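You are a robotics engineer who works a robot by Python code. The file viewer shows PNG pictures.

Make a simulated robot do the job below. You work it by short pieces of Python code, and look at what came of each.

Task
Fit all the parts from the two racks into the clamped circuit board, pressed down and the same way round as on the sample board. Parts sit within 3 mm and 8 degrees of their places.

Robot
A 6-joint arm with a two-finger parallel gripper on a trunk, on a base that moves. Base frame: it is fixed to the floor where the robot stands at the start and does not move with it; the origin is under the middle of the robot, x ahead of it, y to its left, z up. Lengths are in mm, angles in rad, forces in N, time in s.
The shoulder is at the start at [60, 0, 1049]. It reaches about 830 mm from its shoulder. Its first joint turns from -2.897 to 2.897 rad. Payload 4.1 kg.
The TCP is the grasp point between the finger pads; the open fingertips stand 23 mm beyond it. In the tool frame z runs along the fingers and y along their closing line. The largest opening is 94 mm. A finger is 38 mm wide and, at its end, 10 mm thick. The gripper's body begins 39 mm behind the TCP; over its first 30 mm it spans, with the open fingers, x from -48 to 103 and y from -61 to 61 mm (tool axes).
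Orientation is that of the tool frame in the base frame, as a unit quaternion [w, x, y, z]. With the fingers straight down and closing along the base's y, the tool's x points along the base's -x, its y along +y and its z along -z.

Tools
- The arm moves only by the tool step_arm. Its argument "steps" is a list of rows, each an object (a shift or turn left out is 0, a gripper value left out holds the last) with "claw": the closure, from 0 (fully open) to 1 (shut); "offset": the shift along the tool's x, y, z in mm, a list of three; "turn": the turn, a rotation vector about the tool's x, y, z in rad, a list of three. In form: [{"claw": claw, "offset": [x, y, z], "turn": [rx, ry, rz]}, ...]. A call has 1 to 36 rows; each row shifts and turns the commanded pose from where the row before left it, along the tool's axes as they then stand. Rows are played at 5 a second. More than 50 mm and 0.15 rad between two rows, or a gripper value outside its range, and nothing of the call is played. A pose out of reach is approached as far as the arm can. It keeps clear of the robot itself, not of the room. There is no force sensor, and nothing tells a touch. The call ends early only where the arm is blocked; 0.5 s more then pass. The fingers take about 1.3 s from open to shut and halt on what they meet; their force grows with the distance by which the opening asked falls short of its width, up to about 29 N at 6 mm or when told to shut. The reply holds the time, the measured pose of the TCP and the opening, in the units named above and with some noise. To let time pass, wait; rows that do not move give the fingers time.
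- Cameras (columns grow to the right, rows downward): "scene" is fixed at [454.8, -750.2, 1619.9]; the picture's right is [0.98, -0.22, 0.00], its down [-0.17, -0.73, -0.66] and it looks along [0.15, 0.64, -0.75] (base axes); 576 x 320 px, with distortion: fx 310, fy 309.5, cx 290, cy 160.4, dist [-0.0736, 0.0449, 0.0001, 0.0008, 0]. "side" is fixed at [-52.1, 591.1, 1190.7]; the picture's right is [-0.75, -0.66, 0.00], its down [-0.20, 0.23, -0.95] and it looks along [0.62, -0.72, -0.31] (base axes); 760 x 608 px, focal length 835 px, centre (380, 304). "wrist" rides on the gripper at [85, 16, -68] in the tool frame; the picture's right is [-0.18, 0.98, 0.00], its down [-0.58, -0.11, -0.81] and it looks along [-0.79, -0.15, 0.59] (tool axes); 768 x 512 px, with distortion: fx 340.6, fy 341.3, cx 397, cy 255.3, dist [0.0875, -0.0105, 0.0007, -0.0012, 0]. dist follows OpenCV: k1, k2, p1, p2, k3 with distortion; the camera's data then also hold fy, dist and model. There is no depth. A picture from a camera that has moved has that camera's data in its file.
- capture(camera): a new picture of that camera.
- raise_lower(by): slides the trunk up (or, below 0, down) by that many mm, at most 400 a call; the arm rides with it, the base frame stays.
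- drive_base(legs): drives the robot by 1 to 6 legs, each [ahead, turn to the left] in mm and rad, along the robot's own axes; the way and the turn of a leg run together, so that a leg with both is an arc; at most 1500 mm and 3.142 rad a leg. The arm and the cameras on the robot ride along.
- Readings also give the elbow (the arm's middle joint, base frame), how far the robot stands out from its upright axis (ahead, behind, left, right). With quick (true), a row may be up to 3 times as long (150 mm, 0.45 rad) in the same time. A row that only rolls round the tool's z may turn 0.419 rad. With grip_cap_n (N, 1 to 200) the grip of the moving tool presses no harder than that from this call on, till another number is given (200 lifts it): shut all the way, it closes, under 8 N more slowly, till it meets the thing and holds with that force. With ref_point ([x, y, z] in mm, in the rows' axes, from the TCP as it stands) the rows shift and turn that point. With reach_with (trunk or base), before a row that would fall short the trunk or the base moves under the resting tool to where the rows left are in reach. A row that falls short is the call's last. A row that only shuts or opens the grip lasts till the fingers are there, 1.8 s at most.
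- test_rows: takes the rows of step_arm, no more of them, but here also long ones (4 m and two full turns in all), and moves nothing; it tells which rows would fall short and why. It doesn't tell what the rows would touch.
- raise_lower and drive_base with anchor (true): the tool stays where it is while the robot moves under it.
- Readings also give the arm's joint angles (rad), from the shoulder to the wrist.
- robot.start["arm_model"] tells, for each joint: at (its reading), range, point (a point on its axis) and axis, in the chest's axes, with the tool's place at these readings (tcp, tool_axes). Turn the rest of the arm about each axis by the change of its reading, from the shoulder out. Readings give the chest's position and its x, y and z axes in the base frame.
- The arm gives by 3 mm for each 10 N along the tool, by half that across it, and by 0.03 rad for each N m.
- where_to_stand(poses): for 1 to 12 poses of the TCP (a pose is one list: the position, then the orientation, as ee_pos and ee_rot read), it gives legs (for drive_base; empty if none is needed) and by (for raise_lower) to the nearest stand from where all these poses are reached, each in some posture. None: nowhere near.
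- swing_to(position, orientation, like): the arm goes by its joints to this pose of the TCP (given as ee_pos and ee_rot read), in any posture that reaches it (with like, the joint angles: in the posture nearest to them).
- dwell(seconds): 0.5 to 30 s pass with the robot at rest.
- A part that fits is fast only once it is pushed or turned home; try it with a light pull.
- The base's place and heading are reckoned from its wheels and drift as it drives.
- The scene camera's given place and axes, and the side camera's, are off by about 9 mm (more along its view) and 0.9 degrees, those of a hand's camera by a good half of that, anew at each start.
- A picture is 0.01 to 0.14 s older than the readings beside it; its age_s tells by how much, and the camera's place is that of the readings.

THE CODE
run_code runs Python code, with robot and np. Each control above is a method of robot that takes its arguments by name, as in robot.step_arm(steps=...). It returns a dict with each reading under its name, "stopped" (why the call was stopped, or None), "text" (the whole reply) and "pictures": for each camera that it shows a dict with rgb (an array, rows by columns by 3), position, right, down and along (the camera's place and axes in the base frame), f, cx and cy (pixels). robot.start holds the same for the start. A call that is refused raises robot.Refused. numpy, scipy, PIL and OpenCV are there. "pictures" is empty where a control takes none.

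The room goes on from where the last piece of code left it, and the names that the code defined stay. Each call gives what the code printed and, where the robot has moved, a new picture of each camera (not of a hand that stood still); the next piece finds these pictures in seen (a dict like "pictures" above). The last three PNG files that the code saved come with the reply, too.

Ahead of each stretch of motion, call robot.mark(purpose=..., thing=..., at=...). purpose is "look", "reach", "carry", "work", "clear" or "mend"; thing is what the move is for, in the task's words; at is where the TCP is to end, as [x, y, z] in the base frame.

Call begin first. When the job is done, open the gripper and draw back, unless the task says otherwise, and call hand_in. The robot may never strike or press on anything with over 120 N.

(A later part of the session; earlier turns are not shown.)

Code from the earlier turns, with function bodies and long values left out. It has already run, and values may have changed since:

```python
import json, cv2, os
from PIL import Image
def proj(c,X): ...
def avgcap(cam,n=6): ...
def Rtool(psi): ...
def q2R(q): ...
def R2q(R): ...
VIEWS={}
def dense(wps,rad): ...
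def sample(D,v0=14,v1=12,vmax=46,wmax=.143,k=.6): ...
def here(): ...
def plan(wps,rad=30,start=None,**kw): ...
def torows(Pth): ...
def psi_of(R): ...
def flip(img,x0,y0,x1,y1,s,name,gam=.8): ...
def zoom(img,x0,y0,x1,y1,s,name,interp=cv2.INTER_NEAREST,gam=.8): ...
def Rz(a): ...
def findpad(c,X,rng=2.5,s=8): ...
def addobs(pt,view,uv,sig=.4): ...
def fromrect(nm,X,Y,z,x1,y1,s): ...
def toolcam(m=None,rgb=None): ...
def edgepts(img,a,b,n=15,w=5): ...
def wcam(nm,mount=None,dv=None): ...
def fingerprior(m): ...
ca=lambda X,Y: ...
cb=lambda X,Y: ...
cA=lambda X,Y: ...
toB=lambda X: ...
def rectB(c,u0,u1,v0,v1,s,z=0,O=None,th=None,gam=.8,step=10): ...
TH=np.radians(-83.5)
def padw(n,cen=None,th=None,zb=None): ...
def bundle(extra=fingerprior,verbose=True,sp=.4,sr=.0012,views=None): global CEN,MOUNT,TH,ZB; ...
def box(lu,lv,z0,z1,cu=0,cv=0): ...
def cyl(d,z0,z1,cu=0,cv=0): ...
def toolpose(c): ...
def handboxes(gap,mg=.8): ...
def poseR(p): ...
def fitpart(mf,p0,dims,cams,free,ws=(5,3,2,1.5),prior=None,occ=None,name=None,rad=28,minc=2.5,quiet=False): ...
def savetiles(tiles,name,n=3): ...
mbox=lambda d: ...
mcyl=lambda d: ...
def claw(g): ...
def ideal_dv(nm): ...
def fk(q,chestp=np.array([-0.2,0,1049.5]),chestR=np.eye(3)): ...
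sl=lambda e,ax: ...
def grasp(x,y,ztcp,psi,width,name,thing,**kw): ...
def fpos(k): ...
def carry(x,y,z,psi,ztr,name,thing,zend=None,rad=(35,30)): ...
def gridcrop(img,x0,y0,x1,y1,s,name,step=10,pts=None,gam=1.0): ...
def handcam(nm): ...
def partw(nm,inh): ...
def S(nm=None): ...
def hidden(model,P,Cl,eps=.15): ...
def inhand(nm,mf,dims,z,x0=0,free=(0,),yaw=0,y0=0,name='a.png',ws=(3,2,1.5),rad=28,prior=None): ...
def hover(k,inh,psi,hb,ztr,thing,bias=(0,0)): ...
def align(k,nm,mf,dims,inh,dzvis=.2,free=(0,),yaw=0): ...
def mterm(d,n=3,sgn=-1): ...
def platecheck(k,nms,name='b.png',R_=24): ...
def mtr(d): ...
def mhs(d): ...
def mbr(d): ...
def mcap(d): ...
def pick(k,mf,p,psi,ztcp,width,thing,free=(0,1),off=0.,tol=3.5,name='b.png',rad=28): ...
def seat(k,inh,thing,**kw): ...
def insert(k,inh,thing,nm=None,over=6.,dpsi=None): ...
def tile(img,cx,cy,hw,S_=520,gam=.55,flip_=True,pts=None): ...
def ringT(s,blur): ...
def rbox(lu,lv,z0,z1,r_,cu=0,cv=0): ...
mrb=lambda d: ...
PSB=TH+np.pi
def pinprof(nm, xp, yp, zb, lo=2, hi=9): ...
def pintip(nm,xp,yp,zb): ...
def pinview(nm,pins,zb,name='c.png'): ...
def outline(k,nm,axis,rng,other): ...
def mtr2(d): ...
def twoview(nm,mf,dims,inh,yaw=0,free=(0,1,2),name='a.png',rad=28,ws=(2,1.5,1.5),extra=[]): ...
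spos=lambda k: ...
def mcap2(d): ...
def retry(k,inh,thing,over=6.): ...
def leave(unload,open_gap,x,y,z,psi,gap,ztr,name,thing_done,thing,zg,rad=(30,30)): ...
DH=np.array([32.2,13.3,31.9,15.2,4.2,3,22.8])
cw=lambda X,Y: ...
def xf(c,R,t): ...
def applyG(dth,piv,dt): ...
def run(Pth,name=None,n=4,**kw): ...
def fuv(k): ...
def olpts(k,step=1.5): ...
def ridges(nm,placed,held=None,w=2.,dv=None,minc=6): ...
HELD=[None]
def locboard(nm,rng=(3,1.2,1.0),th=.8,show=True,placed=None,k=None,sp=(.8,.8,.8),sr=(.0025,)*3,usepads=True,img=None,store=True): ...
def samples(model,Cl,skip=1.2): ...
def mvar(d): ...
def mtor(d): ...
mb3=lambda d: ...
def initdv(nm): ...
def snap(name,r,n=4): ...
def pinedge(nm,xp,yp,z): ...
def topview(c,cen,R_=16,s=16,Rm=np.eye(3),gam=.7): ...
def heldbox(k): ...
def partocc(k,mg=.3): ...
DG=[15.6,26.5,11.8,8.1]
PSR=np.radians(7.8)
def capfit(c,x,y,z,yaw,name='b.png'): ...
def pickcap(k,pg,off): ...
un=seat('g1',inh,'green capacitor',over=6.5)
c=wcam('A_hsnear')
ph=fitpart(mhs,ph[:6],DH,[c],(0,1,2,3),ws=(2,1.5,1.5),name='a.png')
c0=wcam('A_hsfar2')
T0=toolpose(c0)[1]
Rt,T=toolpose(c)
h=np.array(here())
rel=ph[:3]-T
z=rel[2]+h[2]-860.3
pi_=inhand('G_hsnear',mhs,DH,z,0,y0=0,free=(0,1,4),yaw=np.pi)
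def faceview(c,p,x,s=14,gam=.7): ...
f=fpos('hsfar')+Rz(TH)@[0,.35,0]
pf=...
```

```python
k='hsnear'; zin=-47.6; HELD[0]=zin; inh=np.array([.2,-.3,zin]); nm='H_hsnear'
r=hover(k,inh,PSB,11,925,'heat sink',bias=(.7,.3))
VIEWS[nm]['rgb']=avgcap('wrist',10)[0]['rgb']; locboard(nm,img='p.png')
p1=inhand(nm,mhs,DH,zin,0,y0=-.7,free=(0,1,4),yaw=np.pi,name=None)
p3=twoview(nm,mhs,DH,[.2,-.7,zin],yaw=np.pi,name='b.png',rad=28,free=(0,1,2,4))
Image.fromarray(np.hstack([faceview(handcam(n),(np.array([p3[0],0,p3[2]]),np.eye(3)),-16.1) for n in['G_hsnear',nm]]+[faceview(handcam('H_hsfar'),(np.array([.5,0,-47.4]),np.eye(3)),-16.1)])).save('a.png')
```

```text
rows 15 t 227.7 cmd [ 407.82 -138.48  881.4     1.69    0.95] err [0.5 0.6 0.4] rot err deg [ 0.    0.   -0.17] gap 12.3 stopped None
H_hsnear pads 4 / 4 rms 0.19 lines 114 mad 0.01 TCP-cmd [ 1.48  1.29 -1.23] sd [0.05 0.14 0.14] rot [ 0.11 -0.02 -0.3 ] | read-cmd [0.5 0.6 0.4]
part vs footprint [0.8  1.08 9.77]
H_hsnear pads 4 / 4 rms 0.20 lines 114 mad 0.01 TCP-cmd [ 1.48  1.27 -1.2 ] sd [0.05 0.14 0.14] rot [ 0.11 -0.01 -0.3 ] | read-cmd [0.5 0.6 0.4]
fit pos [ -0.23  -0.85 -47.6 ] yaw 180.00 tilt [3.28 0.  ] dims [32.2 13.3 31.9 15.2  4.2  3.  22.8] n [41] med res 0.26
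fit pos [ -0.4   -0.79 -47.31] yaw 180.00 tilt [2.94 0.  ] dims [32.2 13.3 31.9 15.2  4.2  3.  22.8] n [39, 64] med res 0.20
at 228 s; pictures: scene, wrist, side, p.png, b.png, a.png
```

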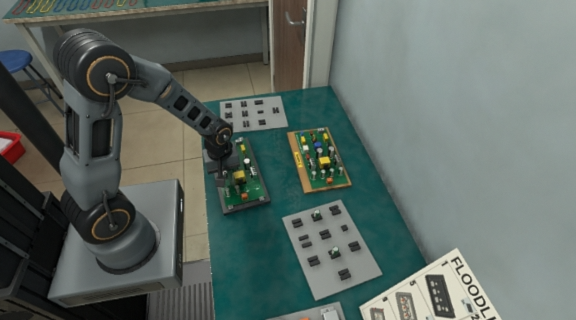

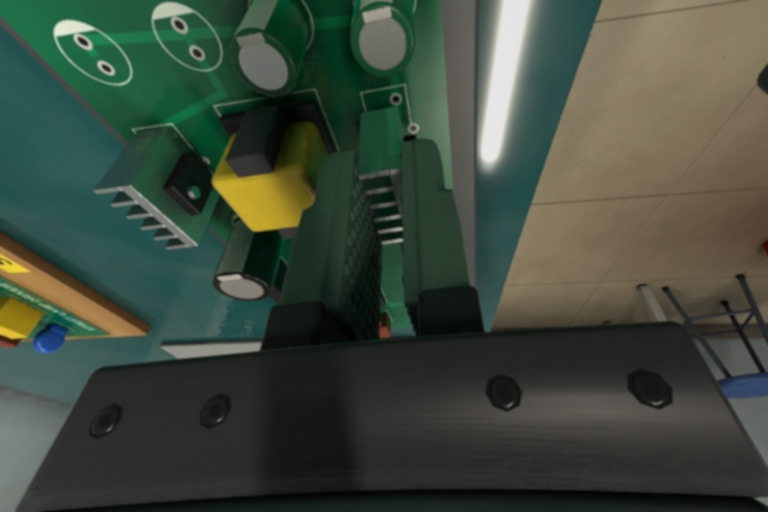

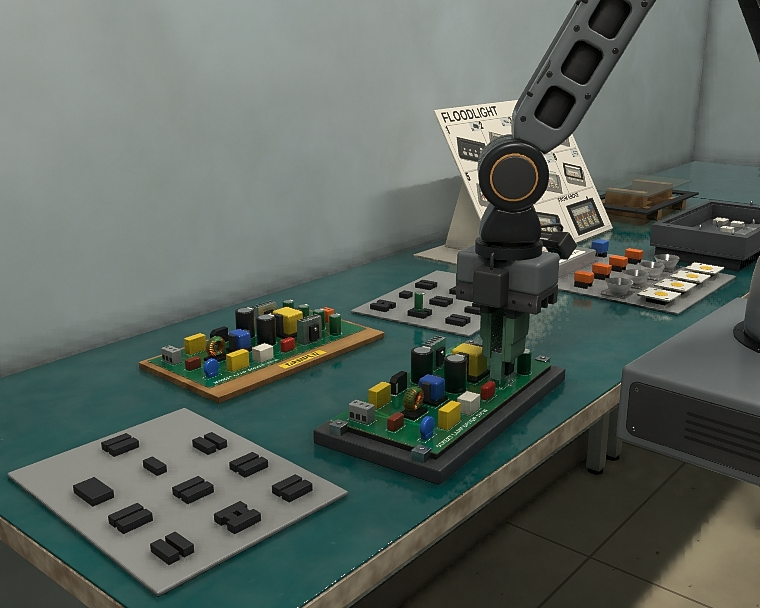

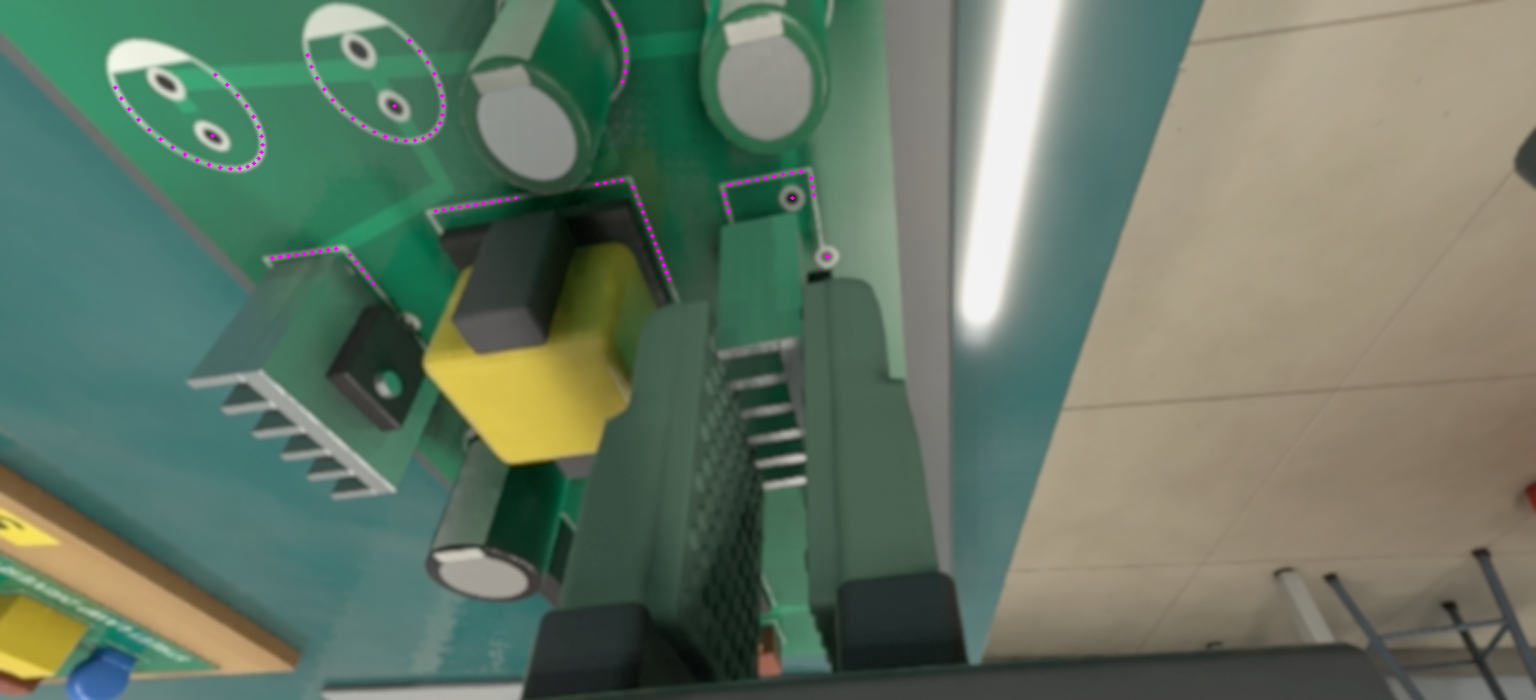

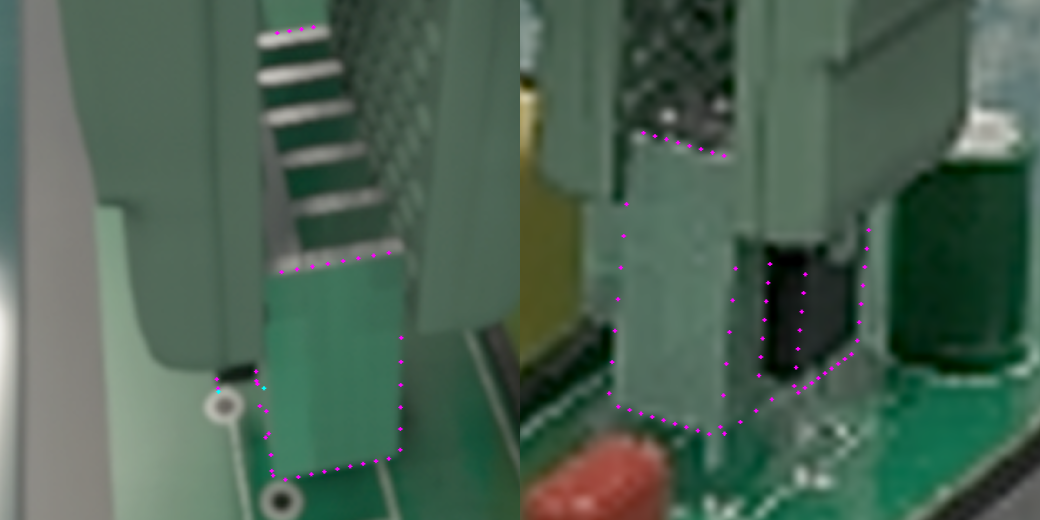

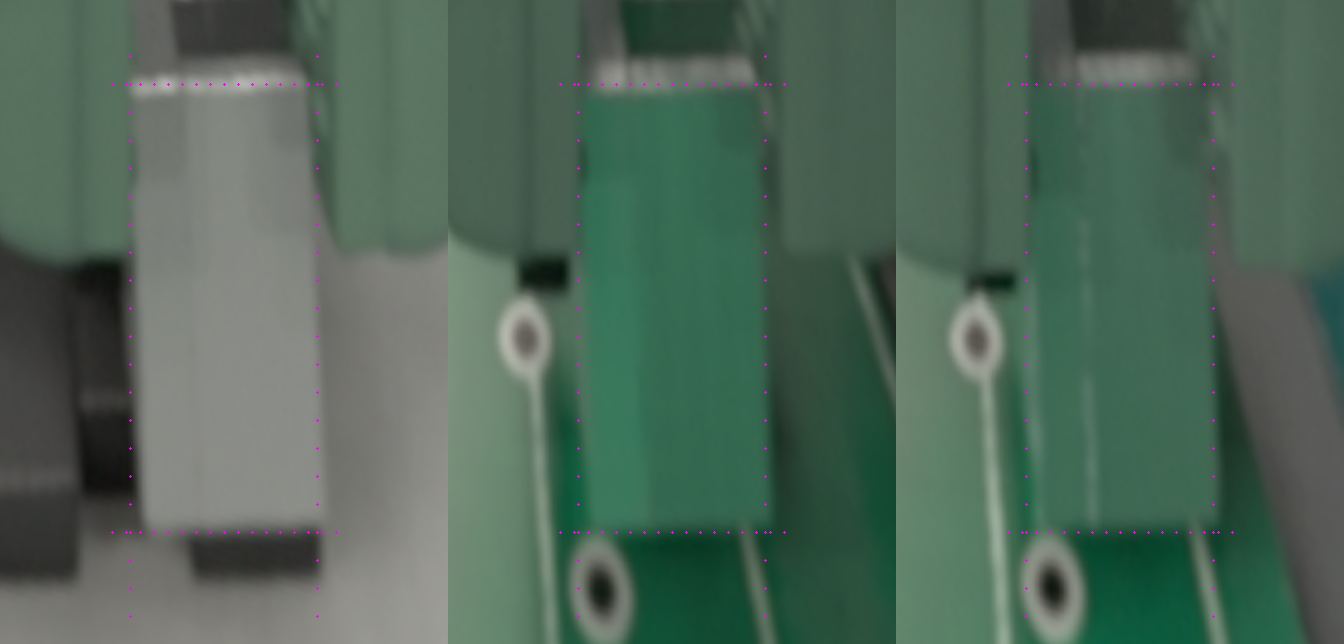

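```python
for n in['D_hsfar','P_hsfar']:
    Rt,T=toolpose(wcam(n)); print(n,'true inh',np.round(Rtool(0)@Rt.T@(fpos('hsfar')-T),2))
Rt,T=toolpose(wcam('P_hsfar')); it=Rtool(0)@Rt.T@(fpos('hsfar')-T)
p5=twoview(nm,mhs,DH,[-.3,-.8,-47.4],yaw=np.pi,name=None,rad=28,free=(0,1,2,4,5))
Image.fromarray(np.hstack([faceview(handcam(nm),(np.array([-.4,0,-47.31]),np.eye(3)),-16.1),faceview(handcam('P_hsfar'),(np.array([it[0],0,it[2]]),np.eye(3)),-16.1),faceview(handcam('H_hsfar'),(np.array([it[0],0,it[2]]),np.eye(3)),-16.1)])).save('a.png')
sc=dict(S(),rgb=avgcap('side',12)[0]['rgb']); Rt,T=toolpose(wcam(nm)); F=Rt@Rtool(0).T
pts=np.array([[-.35+x,-.4+y-z*.028,-47.4-z] for x,y in[(12.5,4),(0,8.5),(-12.5,4)] for z in(1.5,6.2)])@F.T+T
savetiles([tile(sc['rgb'],*proj(sc,pts.mean(0)),16,flip_=False,gam=.7,pts=proj(sc,pts)),tile(sc['rgb'],*proj(sc,pts.mean(0)),16,flip_=False,gam=.7)],'c.png')
```

```text
D_hsfar true inh [  0.42  -0.11 -49.52]
P_hsfar true inh [  0.56   0.3  -47.55]
fit pos [ -0.22  -0.79 -47.34] yaw 180.00 tilt [2.91 0.52] dims [32.2 13.3 31.9 15.2  4.2  3.  22.8] n [39, 64] med res 0.17
at 228 s; pictures: a.png, c.png
```

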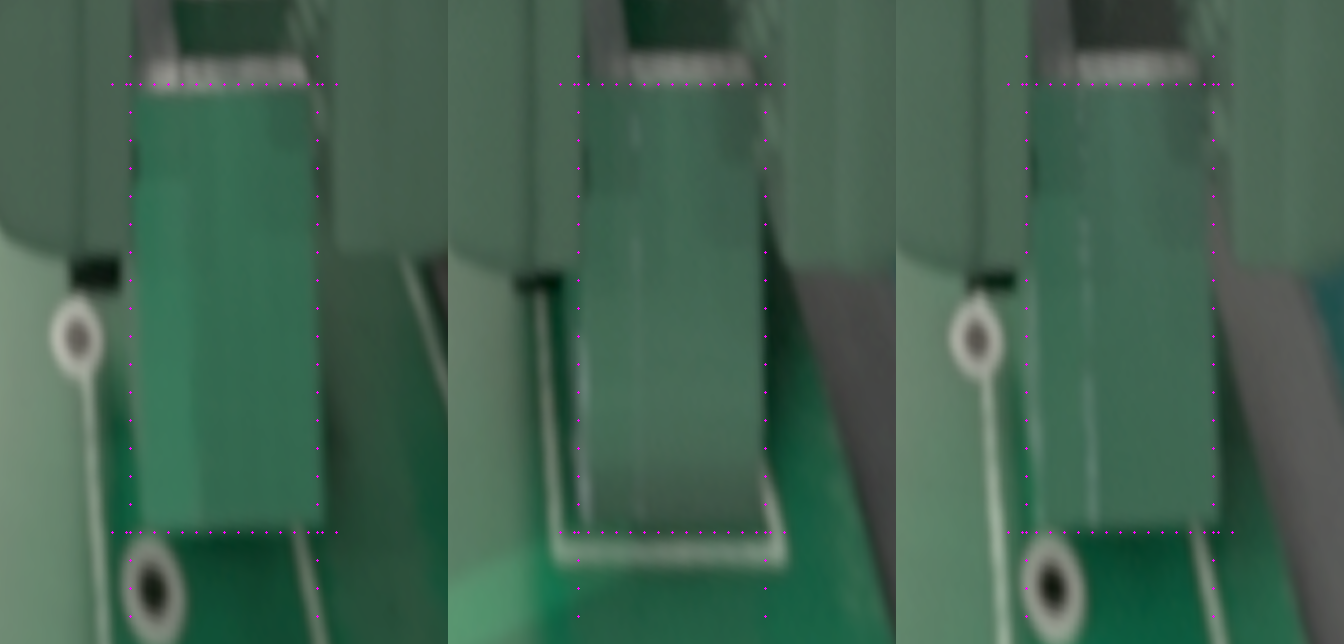

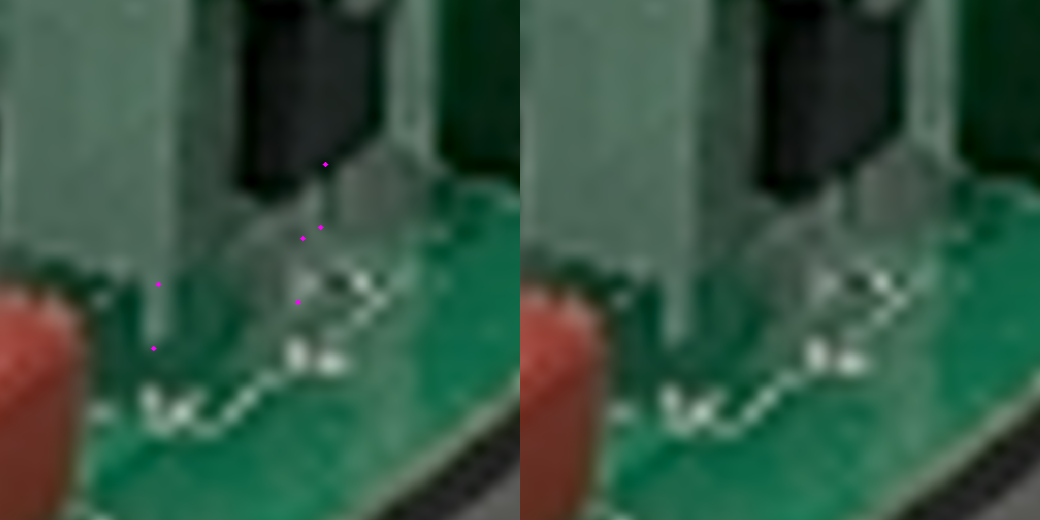

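```python
inh=np.array([-.35,-.45,-47.4]); print(np.round(partw(nm,inh)-fpos(k),2))
un=seat('hsnear',inh,'heat sink',over=6.5); print(un)
Image.fromarray(np.hstack([faceview(handcam(n),(np.array([-.4,0,-47.31]),np.eye(3)),-16.1) for n in[nm,'D_hsnear','P_hsnear']])).save('a.png')
```

```text
[ 1.    0.54 10.  ]
rows 4 t 228.7 cmd [ 406.82 -139.02  872.9     1.69    0.95] err [ 0.9  0.2 -1.3] rot err deg [ 0.09 -0.08  0.02] gap 12.3 stopped None
D_hsnear pads 2 / 2 rms 0.23 lines 96 mad 0.01 TCP-cmd [ 1.72  1.02 -0.84] sd [0.05 0.15 0.19] rot [ 0.16 -0.03 -0.11] | read-cmd [ 0.9  0.2 -1.3]
 pins in? [ 0.26 -0.22  1.86]
rows 3 t 229.6 cmd [ 406.82 -139.02  864.9     1.69    0.95] err [0.7 0.3 6.6] rot err deg [-0.01  0.16  0.11] gap 12.3 stopped None
P_hsnear pads 2 / 2 rms 0.22 lines 96 mad 0.01 TCP-cmd [2.44 1.41 5.67] sd [0.05 0.15 0.19] rot [ 0.15  0.15 -0.11] | read-cmd [0.7 0.3 6.6]
 pressed [0.83 0.16 0.37]
6.865672593461682
at 230 s; pictures: scene, wrist, side, p.png, a.png
```

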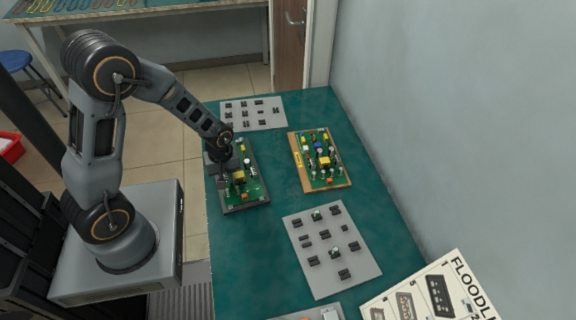

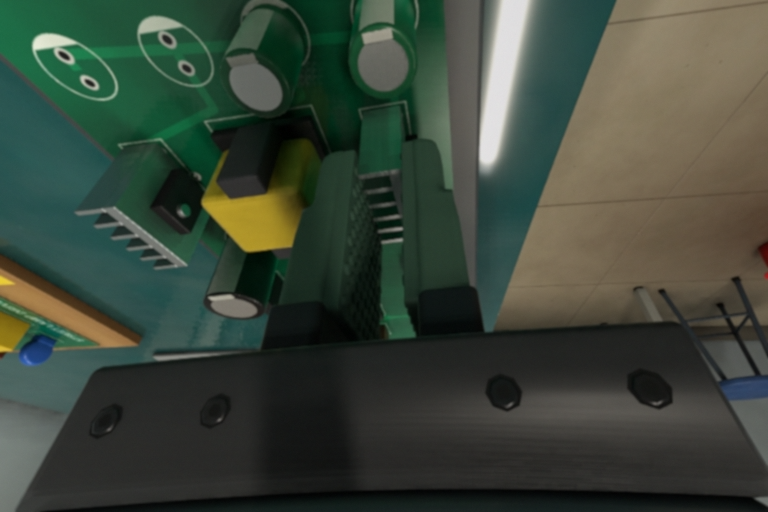

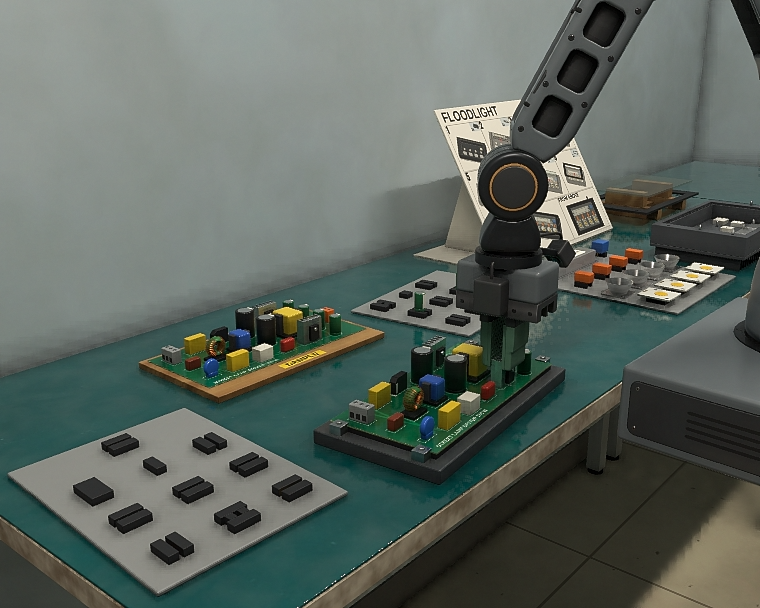

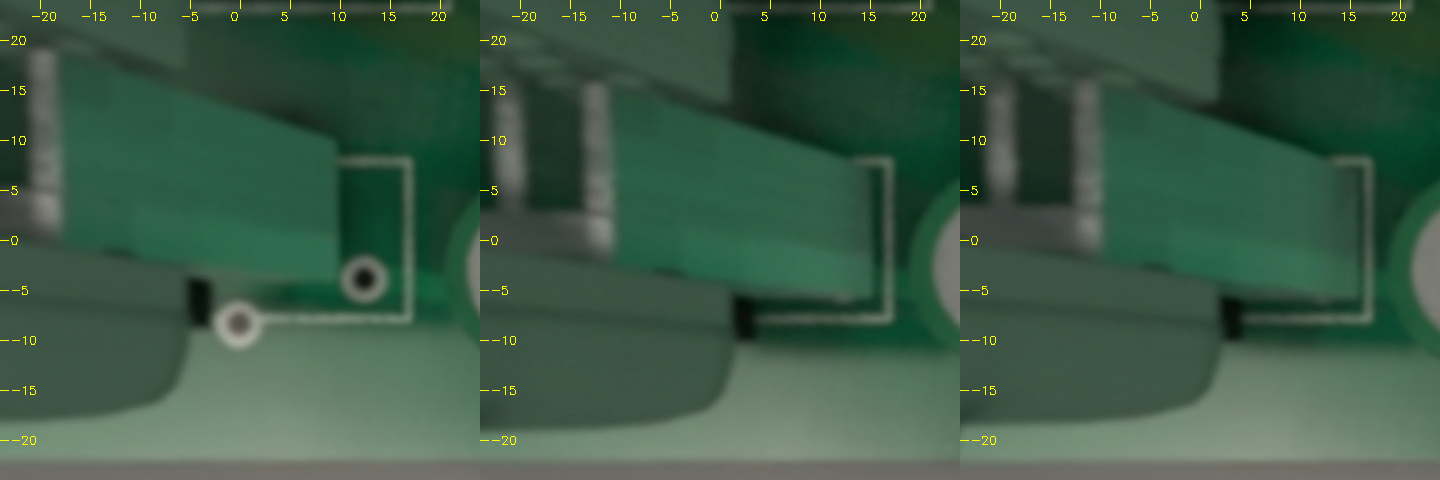

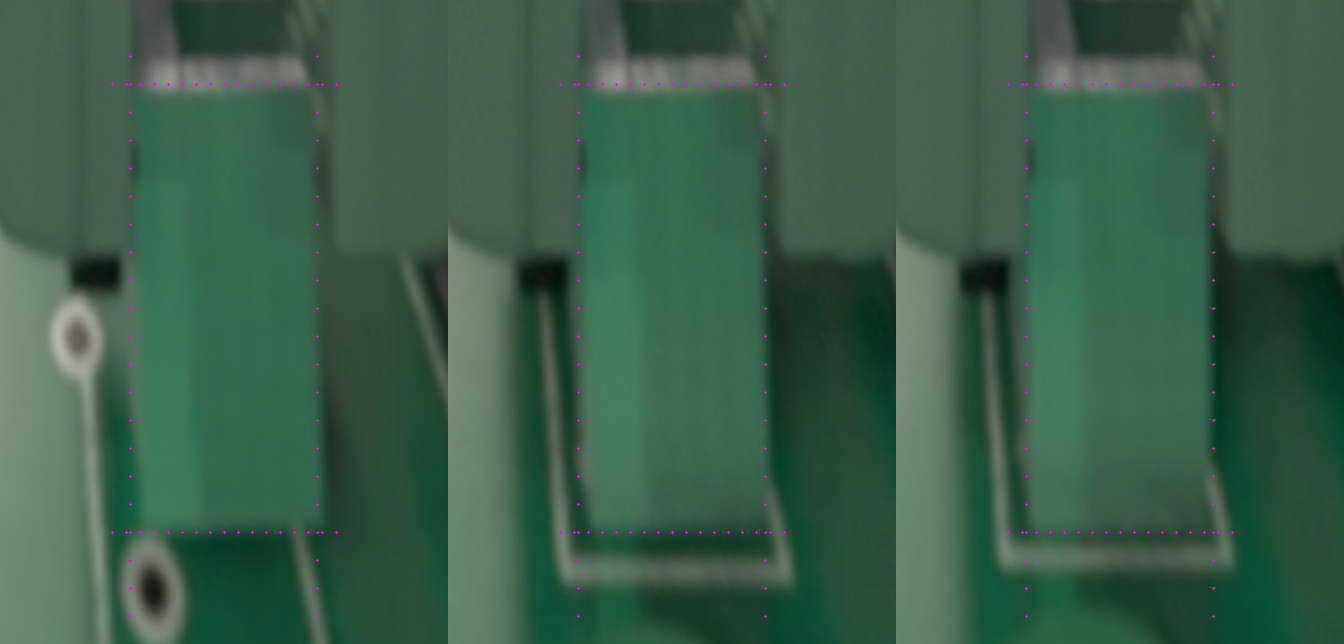

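```python
r=leave(un,20,655.8,-303.7,882,PSR,27,914,'A_g3','heat sink','green capacitor',848)
c=wcam('A_g3'); print(np.round(toolpose(c)[1],2))
pg=capfit(c,657.3,-303.3,811.3,PSR+np.pi)
savetiles([topview(c,pg[:3]+[0,0,DG[1]],R_=10,s=26,Rm=Rz(PSR))],'c.png')
```

```text
rows 2 t 230.5 cmd [ 406.82 -139.02  871.76    1.69    0.79] err [1.3 0.3 1.1] rot err deg [-0.02  0.32  0.11] gap 20.2 stopped None
rows 14 t 233.8 cmd [ 655.8  -303.7   882.      0.14    0.71] err [2.  0.7 0.5] rot err deg [0.21 0.36 0.03] gap 27.3 stopped None
[ 656.6  -303.4   882.29]
fit pos [ 655.85 -302.79  811.43] yaw 187.80 tilt [0. 0.] dims [15.6 26.5 11.8  8.1] n [129] med res 0.14
at 234 s; pictures: scene, wrist, side, b.png, c.png
```

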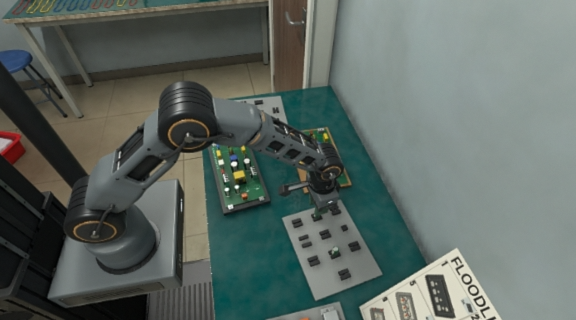

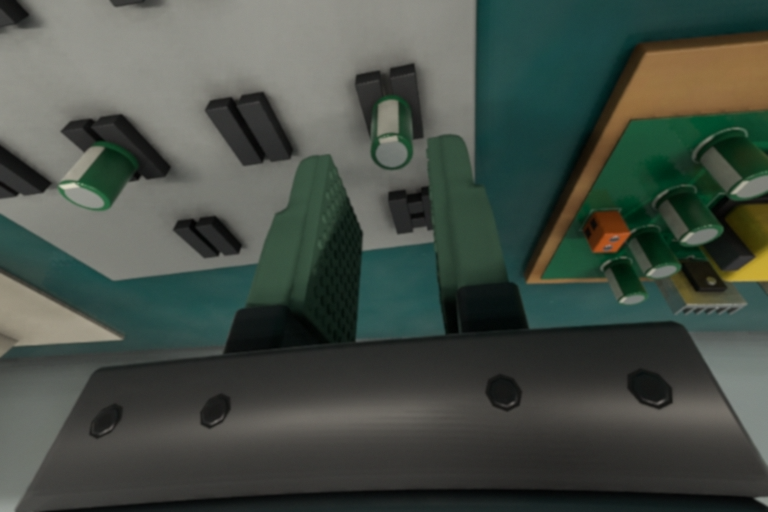

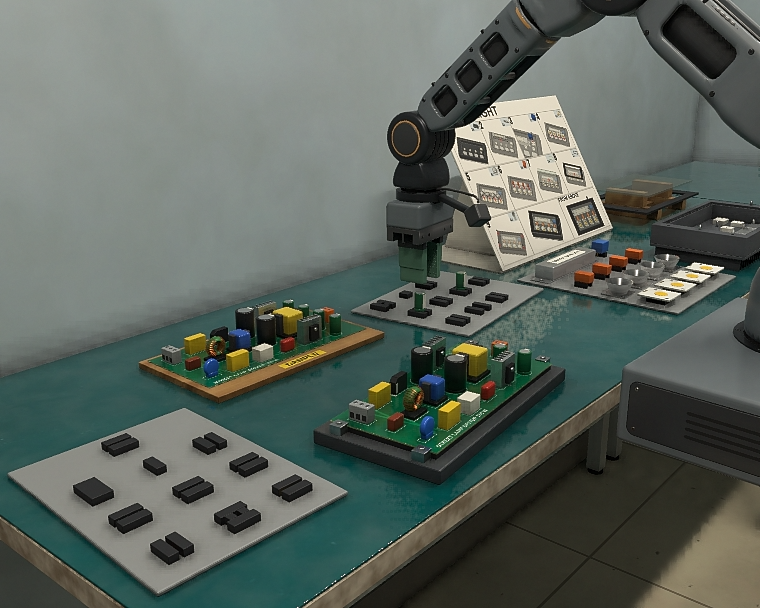

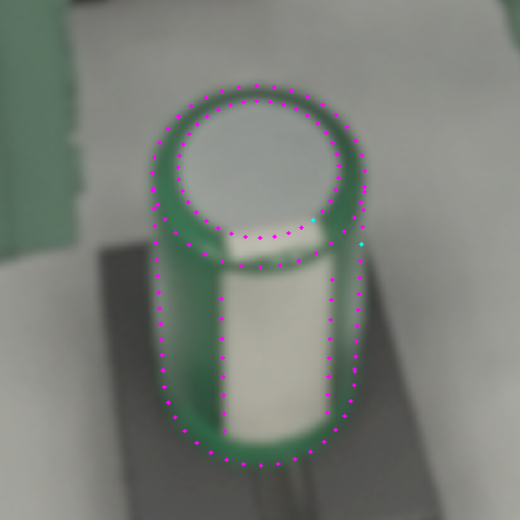

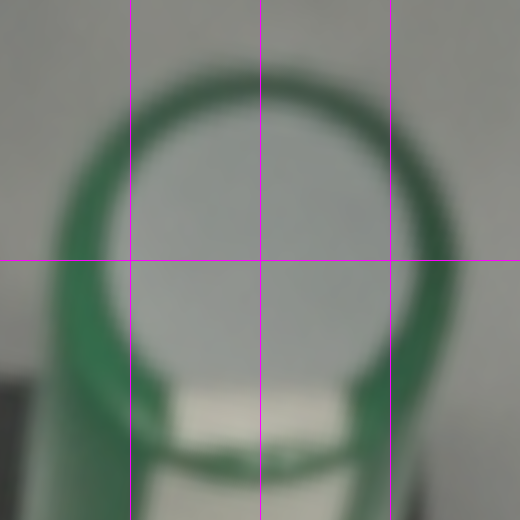

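```python
pi_=pickcap('g3',pg,1.6)
```

```text
part - TCP [ -0.75   0.61 -70.86]
rows 5 t 235.6 cmd [ 653.46 -303.3   848.      0.14    0.93] err [ 0.4 -1.2  0.4] rot err deg [0.21 0.36 0.14] gap 14.5 stopped None
fit pos [  3.91  -0.29 -36.86] yaw 180.00 tilt [0. 0.] dims [15.6 26.5 11.8  8.1] n [72] med res 0.34
fit pos [  3.88  -0.32 -36.83] yaw 179.38 tilt [0. 0.] dims [15.6 26.5 11.8  8.1] n [72] med res 0.29
at 236 s; pictures: scene, wrist, side, a.png, c.png
```

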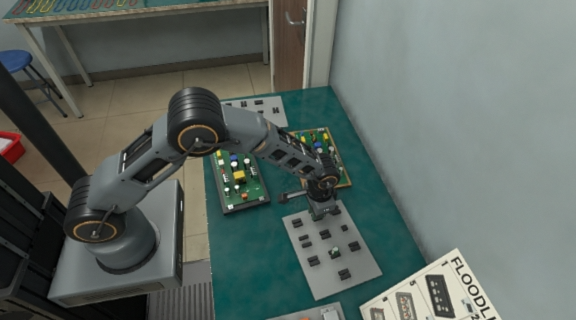

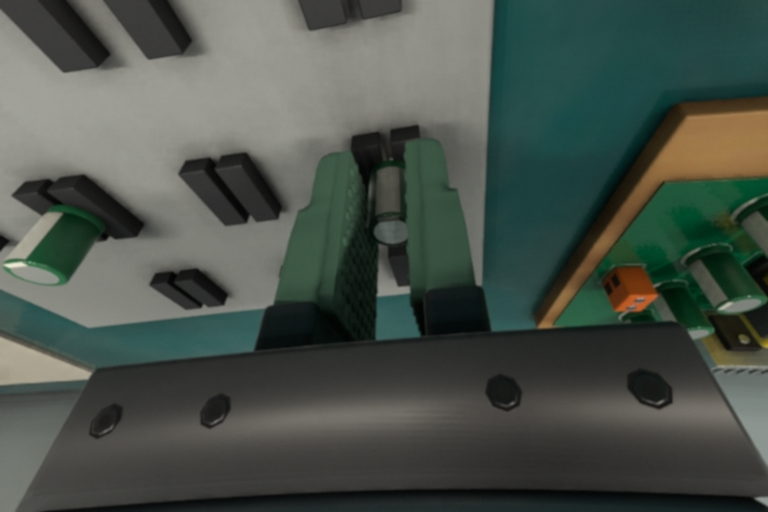

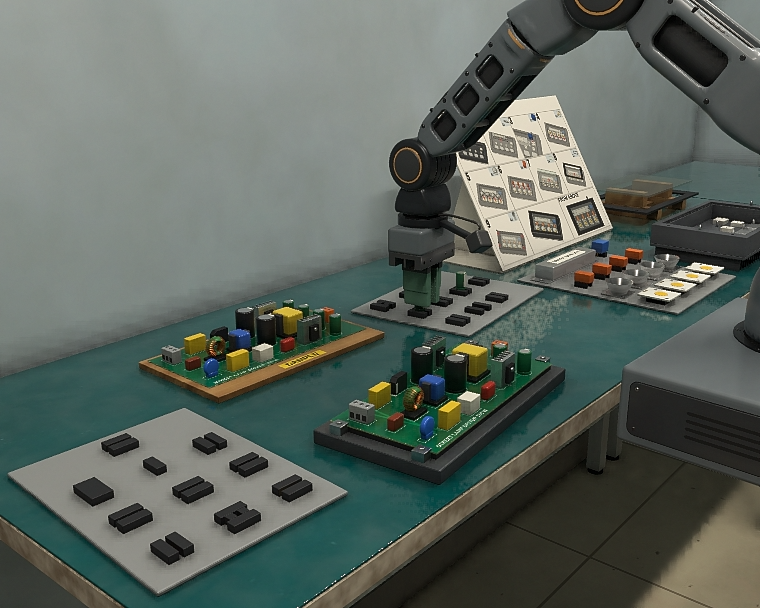

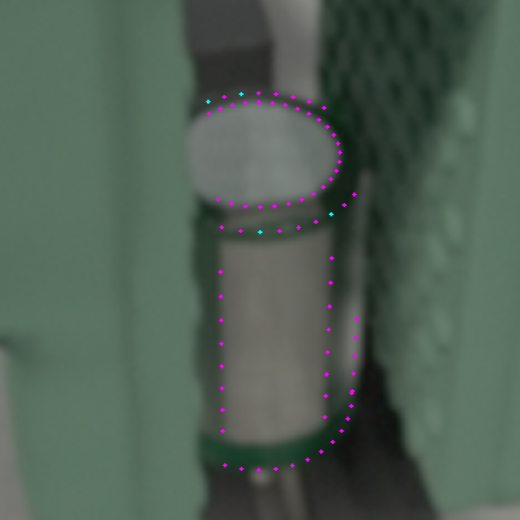

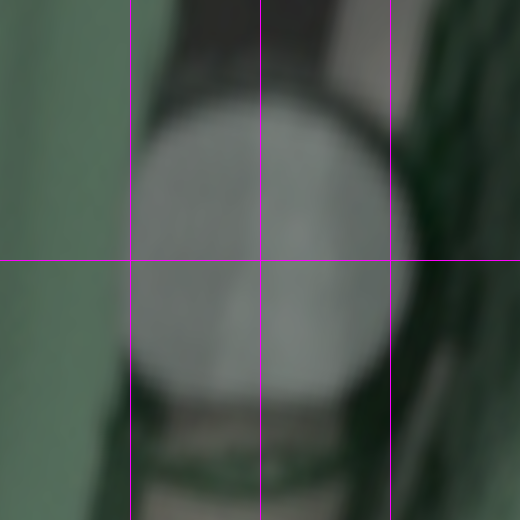

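```python
for z0 in(-35.4,-35.9): p=inhand('G_g3',mcap2,DG,z0,2.6,y0=.1,free=(0,1),ws=(3,2,1.5),rad=20,yaw=np.pi,name=None)
VIEWS['G_g4']=VIEWS['G_g3']
k='g4'; zin=-35.3; HELD[0]=zin; inh=np.array([2.8,.1,zin]); nm='H_g4'
r=hover(k,inh,PSB,12,913,'green capacitor',bias=(1.3,.8))
VIEWS[nm]['rgb']=avgcap('wrist',10)[0]['rgb']; locboard(nm,img='p.png')
p3=twoview(nm,mcap2,DG,[2.8,.1,-35.9],yaw=np.pi,name='b.png',rad=22,free=(0,1,2))
p4=twoview(nm,mcap2,DG,[2.8,.12,-35.9],yaw=np.pi,name=None,rad=22,free=(0,2,3))
pinview(nm,[(p3[0]-3.75,p3[1])],p3[2]+.6)
```

```text
fit pos [  2.21   0.14 -35.4 ] yaw 180.00 tilt [0. 0.] dims [15.6 26.5 11.8  8.1] n [74] med res 0.45
fit pos [  2.83  -0.03 -35.9 ] yaw 180.00 tilt [0. 0.] dims [15.6 26.5 11.8  8.1] n [74] med res 0.39
rows 15 t 239.0 cmd [ 498.2  -172.17  870.1     1.69    0.93] err [ 0.1  0.2 -0.4] rot err deg [ 0.07  0.25 -0.01] gap 14.5 stopped None
H_g4 pads 0 / 0 rms 0.00 lines 65 mad 0.11 TCP-cmd [ 1.21 -0.09 -0.63] sd [0.08 0.09 0.15] rot [ 0.16  0.24 -0.34] | read-cmd [ 0.1  0.2 -0.4]
part vs footprint [-0.22 -0.79 11.38]
H_g4 pads 0 / 0 rms 0.00 lines 65 mad 0.11 TCP-cmd [ 1.21 -0.07 -0.65] sd [0.08 0.09 0.15] rot [ 0.16  0.25 -0.34] | read-cmd [ 0.1  0.2 -0.4]
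fit pos [  2.68   0.09 -35.68] yaw 180.00 tilt [0. 0.] dims [15.6 26.5 11.8  8.1] n [71, 60] med res 0.31
fit pos [  2.76   0.12 -35.72] yaw 181.11 tilt [0. 0.] dims [15.6 26.5 11.8  8.1] n [71, 62] med res 0.29
at 239 s; pictures: scene, wrist, side, p.png, b.png, c.png
```

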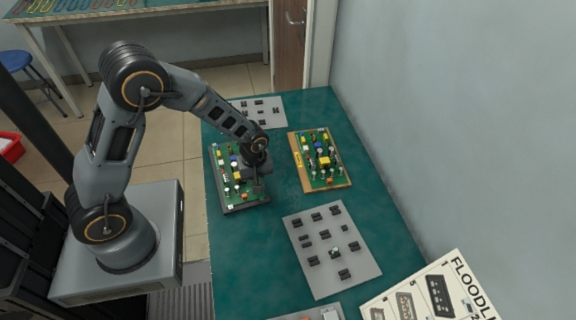

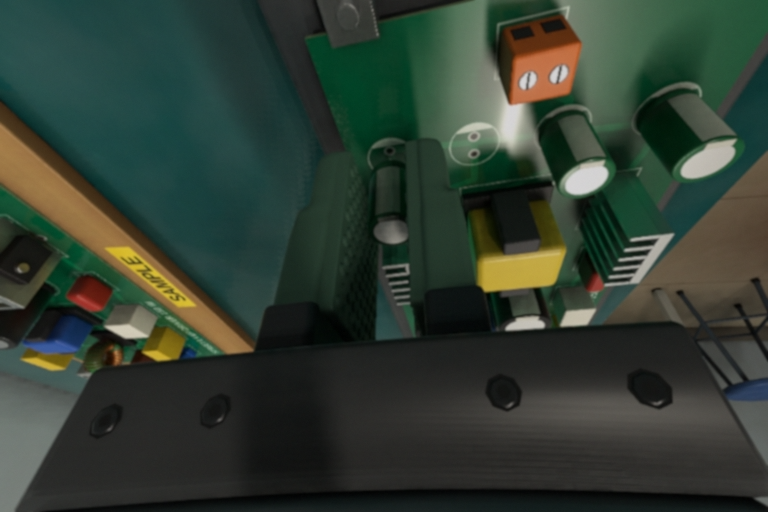

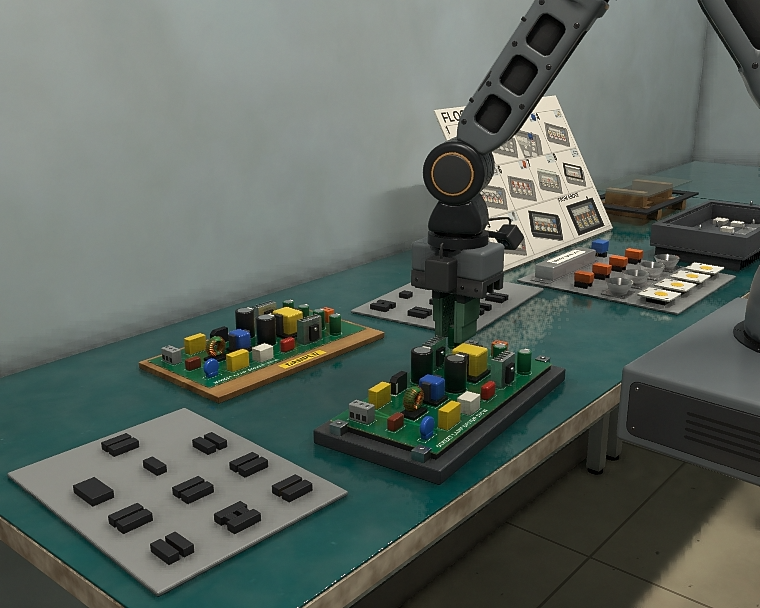

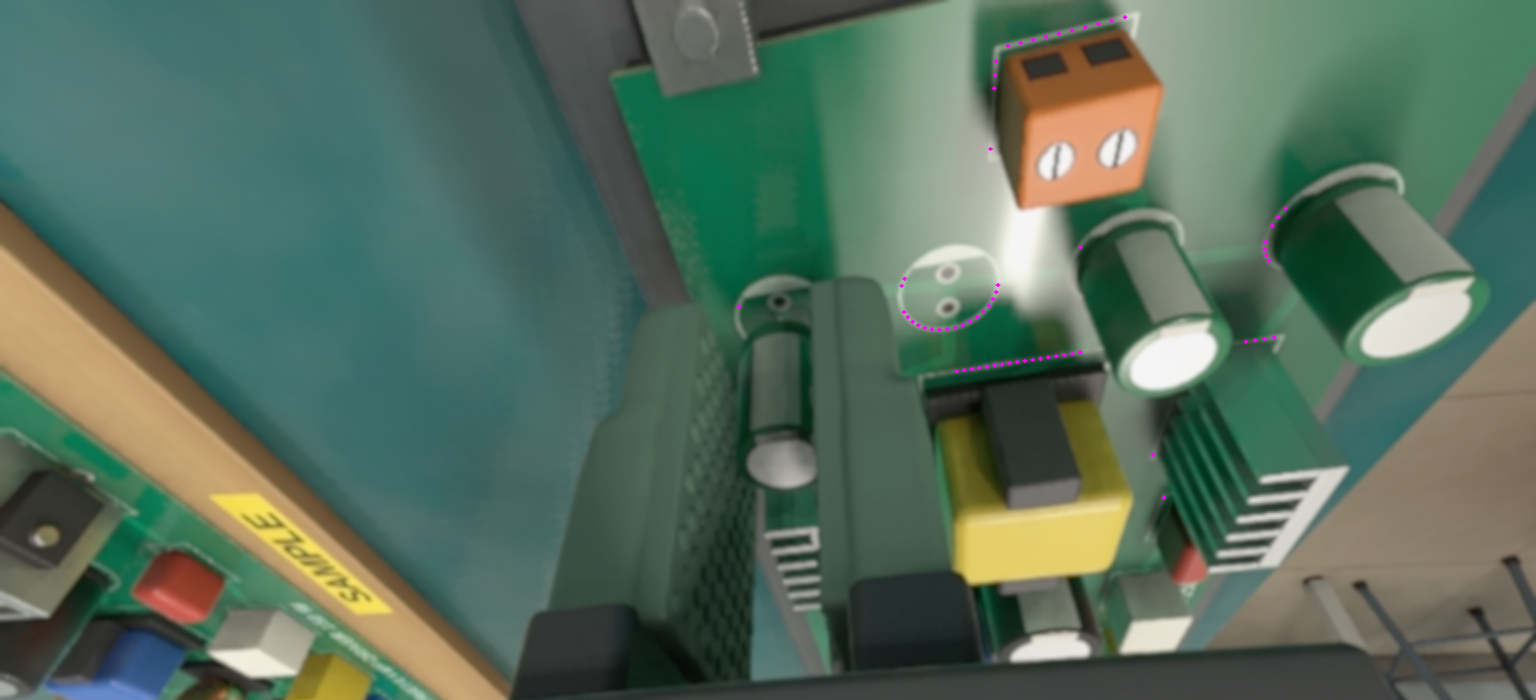

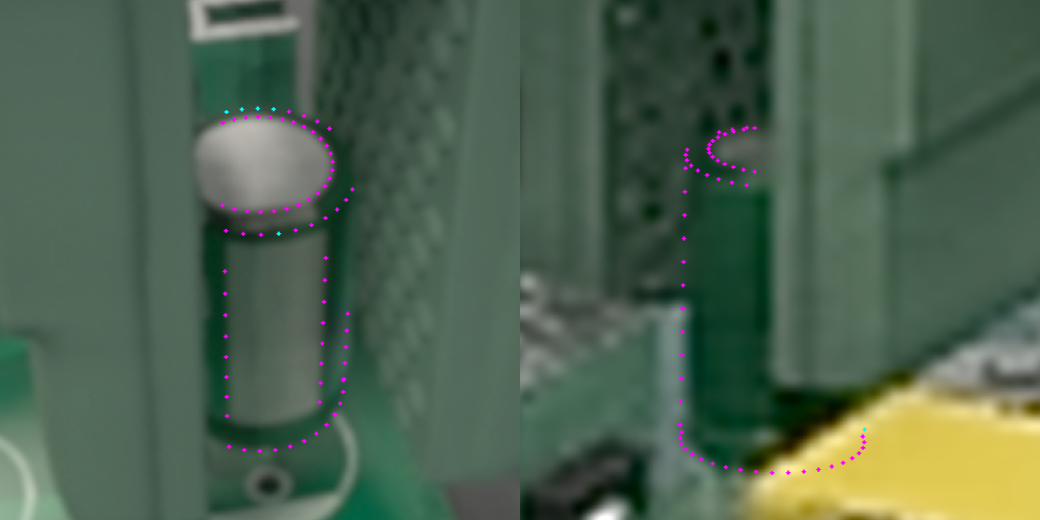

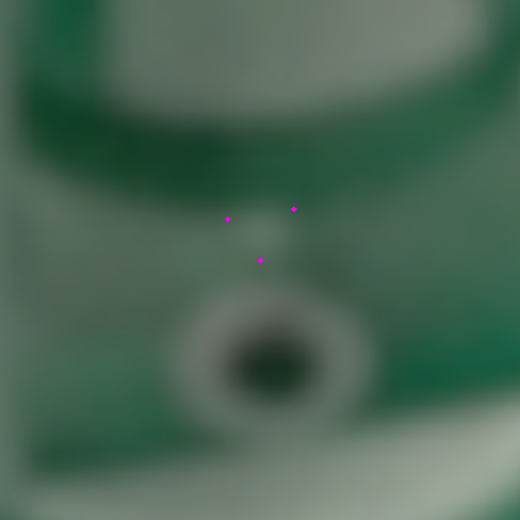

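```python
def hole(nm,n,s=20):
    c=wcam(nm); X=padw(n); d=np.zeros(2)
    for it in range(4):
        g=np.arange(-1.5*s,1.5*s+1)/s; A,B=np.meshgrid(g,g,indexing='ij'); Pw=X+np.stack([A+d[0],B+d[1],0*A],-1)@Rz(TH).T
        uv=proj(c,Pw).astype(np.float32); im=cv2.remap(c['rgb'].astype(np.float32).mean(2),uv[...,0],uv[...,1],cv2.INTER_CUBIC); m=np.hypot(A,B)<1.5
        w=np.maximum((im[m].min()+np.percentile(im[m],85))/2-im,0)*m; d+=[(w*A).sum()/w.sum(),(w*B).sum()/w.sum()]
    return np.round(d,2)
for n in['H_g2','H_g1','H_hsnear','P_hsnear']: print(n,[ (p_,hole(n,p_)) for p_ in (['g40','g41']+(['g30','g31'] if n!='H_g1' else []))])
print(nm,[(p_,hole(nm,p_)) for p_ in['g41','g30','g31']])
Image.fromarray(rectB(wcam(nm),-15,15,-45,15,14,O=fpos('g4'),step=5)).save('a.png')
```

```text
H_g2 [('g40', array([-0.11,  0.05])), ('g41', array([-0.01,  0.05])), ('g30', array([-0.15, -0.03])), ('g31', array([-0.04, -0.01]))]
H_g1 [('g40', array([-0.1 ,  0.07])), ('g41', array([-0.03,  0.07]))]
H_hsnear [('g40', array([-0.12,  0.06])), ('g41', array([-0.05,  0.04])), ('g30', array([-0.12,  0.06])), ('g31', array([-0.04,  0.07]))]
P_hsnear [('g40', array([-0.13,  0.07])), ('g41', array([-0.04,  0.05])), ('g30', array([-0.1 ,  0.08])), ('g31', array([-0.02,  0.07]))]
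H_g4 [('g41', array([0.03, 0.13])), ('g30', array([-0.18, -0.03])), ('g31', array([-0.05,  0.11]))]
at 239 s; pictures: a.png
```

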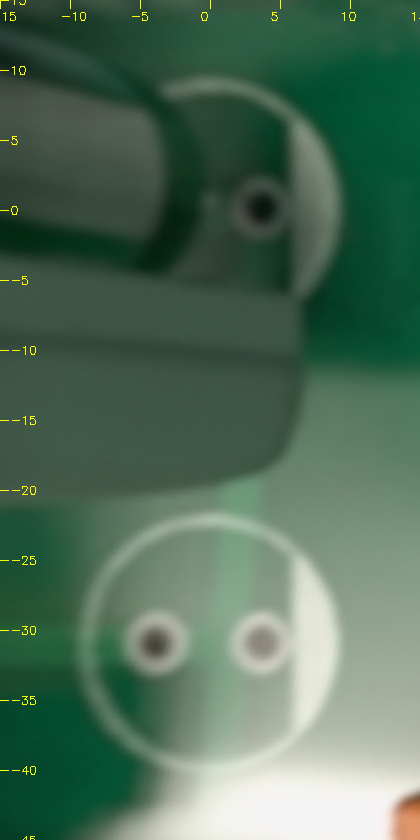

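```python
inh=np.array([2.68,.08,-35.15]); print(np.round(partw(nm,inh)-fpos(k),2))
un=seat('g4',inh,'green capacitor',over=6.5); print(un)
_=inhand('P_g4',mcap2,DG,-35.7,2.7,y0=.1,free=(1,2),ws=(2,1.5,1.5),rad=20,yaw=np.pi,name=None)
```

```text
[-0.19 -0.89 11.51]
rows 4 t 240.0 cmd [ 498.39 -171.28  860.09    1.69    0.93] err [0.5 0.3 1.5] rot err deg [-0.01  0.16  0.06] gap 14.5 stopped None
D_g4 pads 0 / 0 rms 0.00 lines 66 mad 0.12 TCP-cmd [1.25 0.27 1.5 ] sd [0.06 0.08 0.14] rot [ 0.15  0.11 -0.29] | read-cmd [0.5 0.3 1.5]
 pins in? [0.1  0.33 3.65]
rows 3 t 240.8 cmd [ 498.39 -171.28  852.09    1.69    0.93] err [ 0.  -0.   6.1] rot err deg [0.08 0.09 0.06] gap 14.5 stopped None
P_g4 pads 0 / 0 rms 0.00 lines 65 mad 0.11 TCP-cmd [1.2  0.3  5.84] sd [0.06 0.07 0.14] rot [ 0.21  0.06 -0.24] | read-cmd [ 0.  -0.   6.1]
 pressed [ 0.08  0.39 -0.01]
6.494022035785747
fit pos [  2.7    0.02 -35.7 ] yaw 180.00 tilt [0. 0.] dims [15.6 26.5 11.8  8.1] n [70] med res 0.32
at 241 s; pictures: scene, wrist, side, p.png
```

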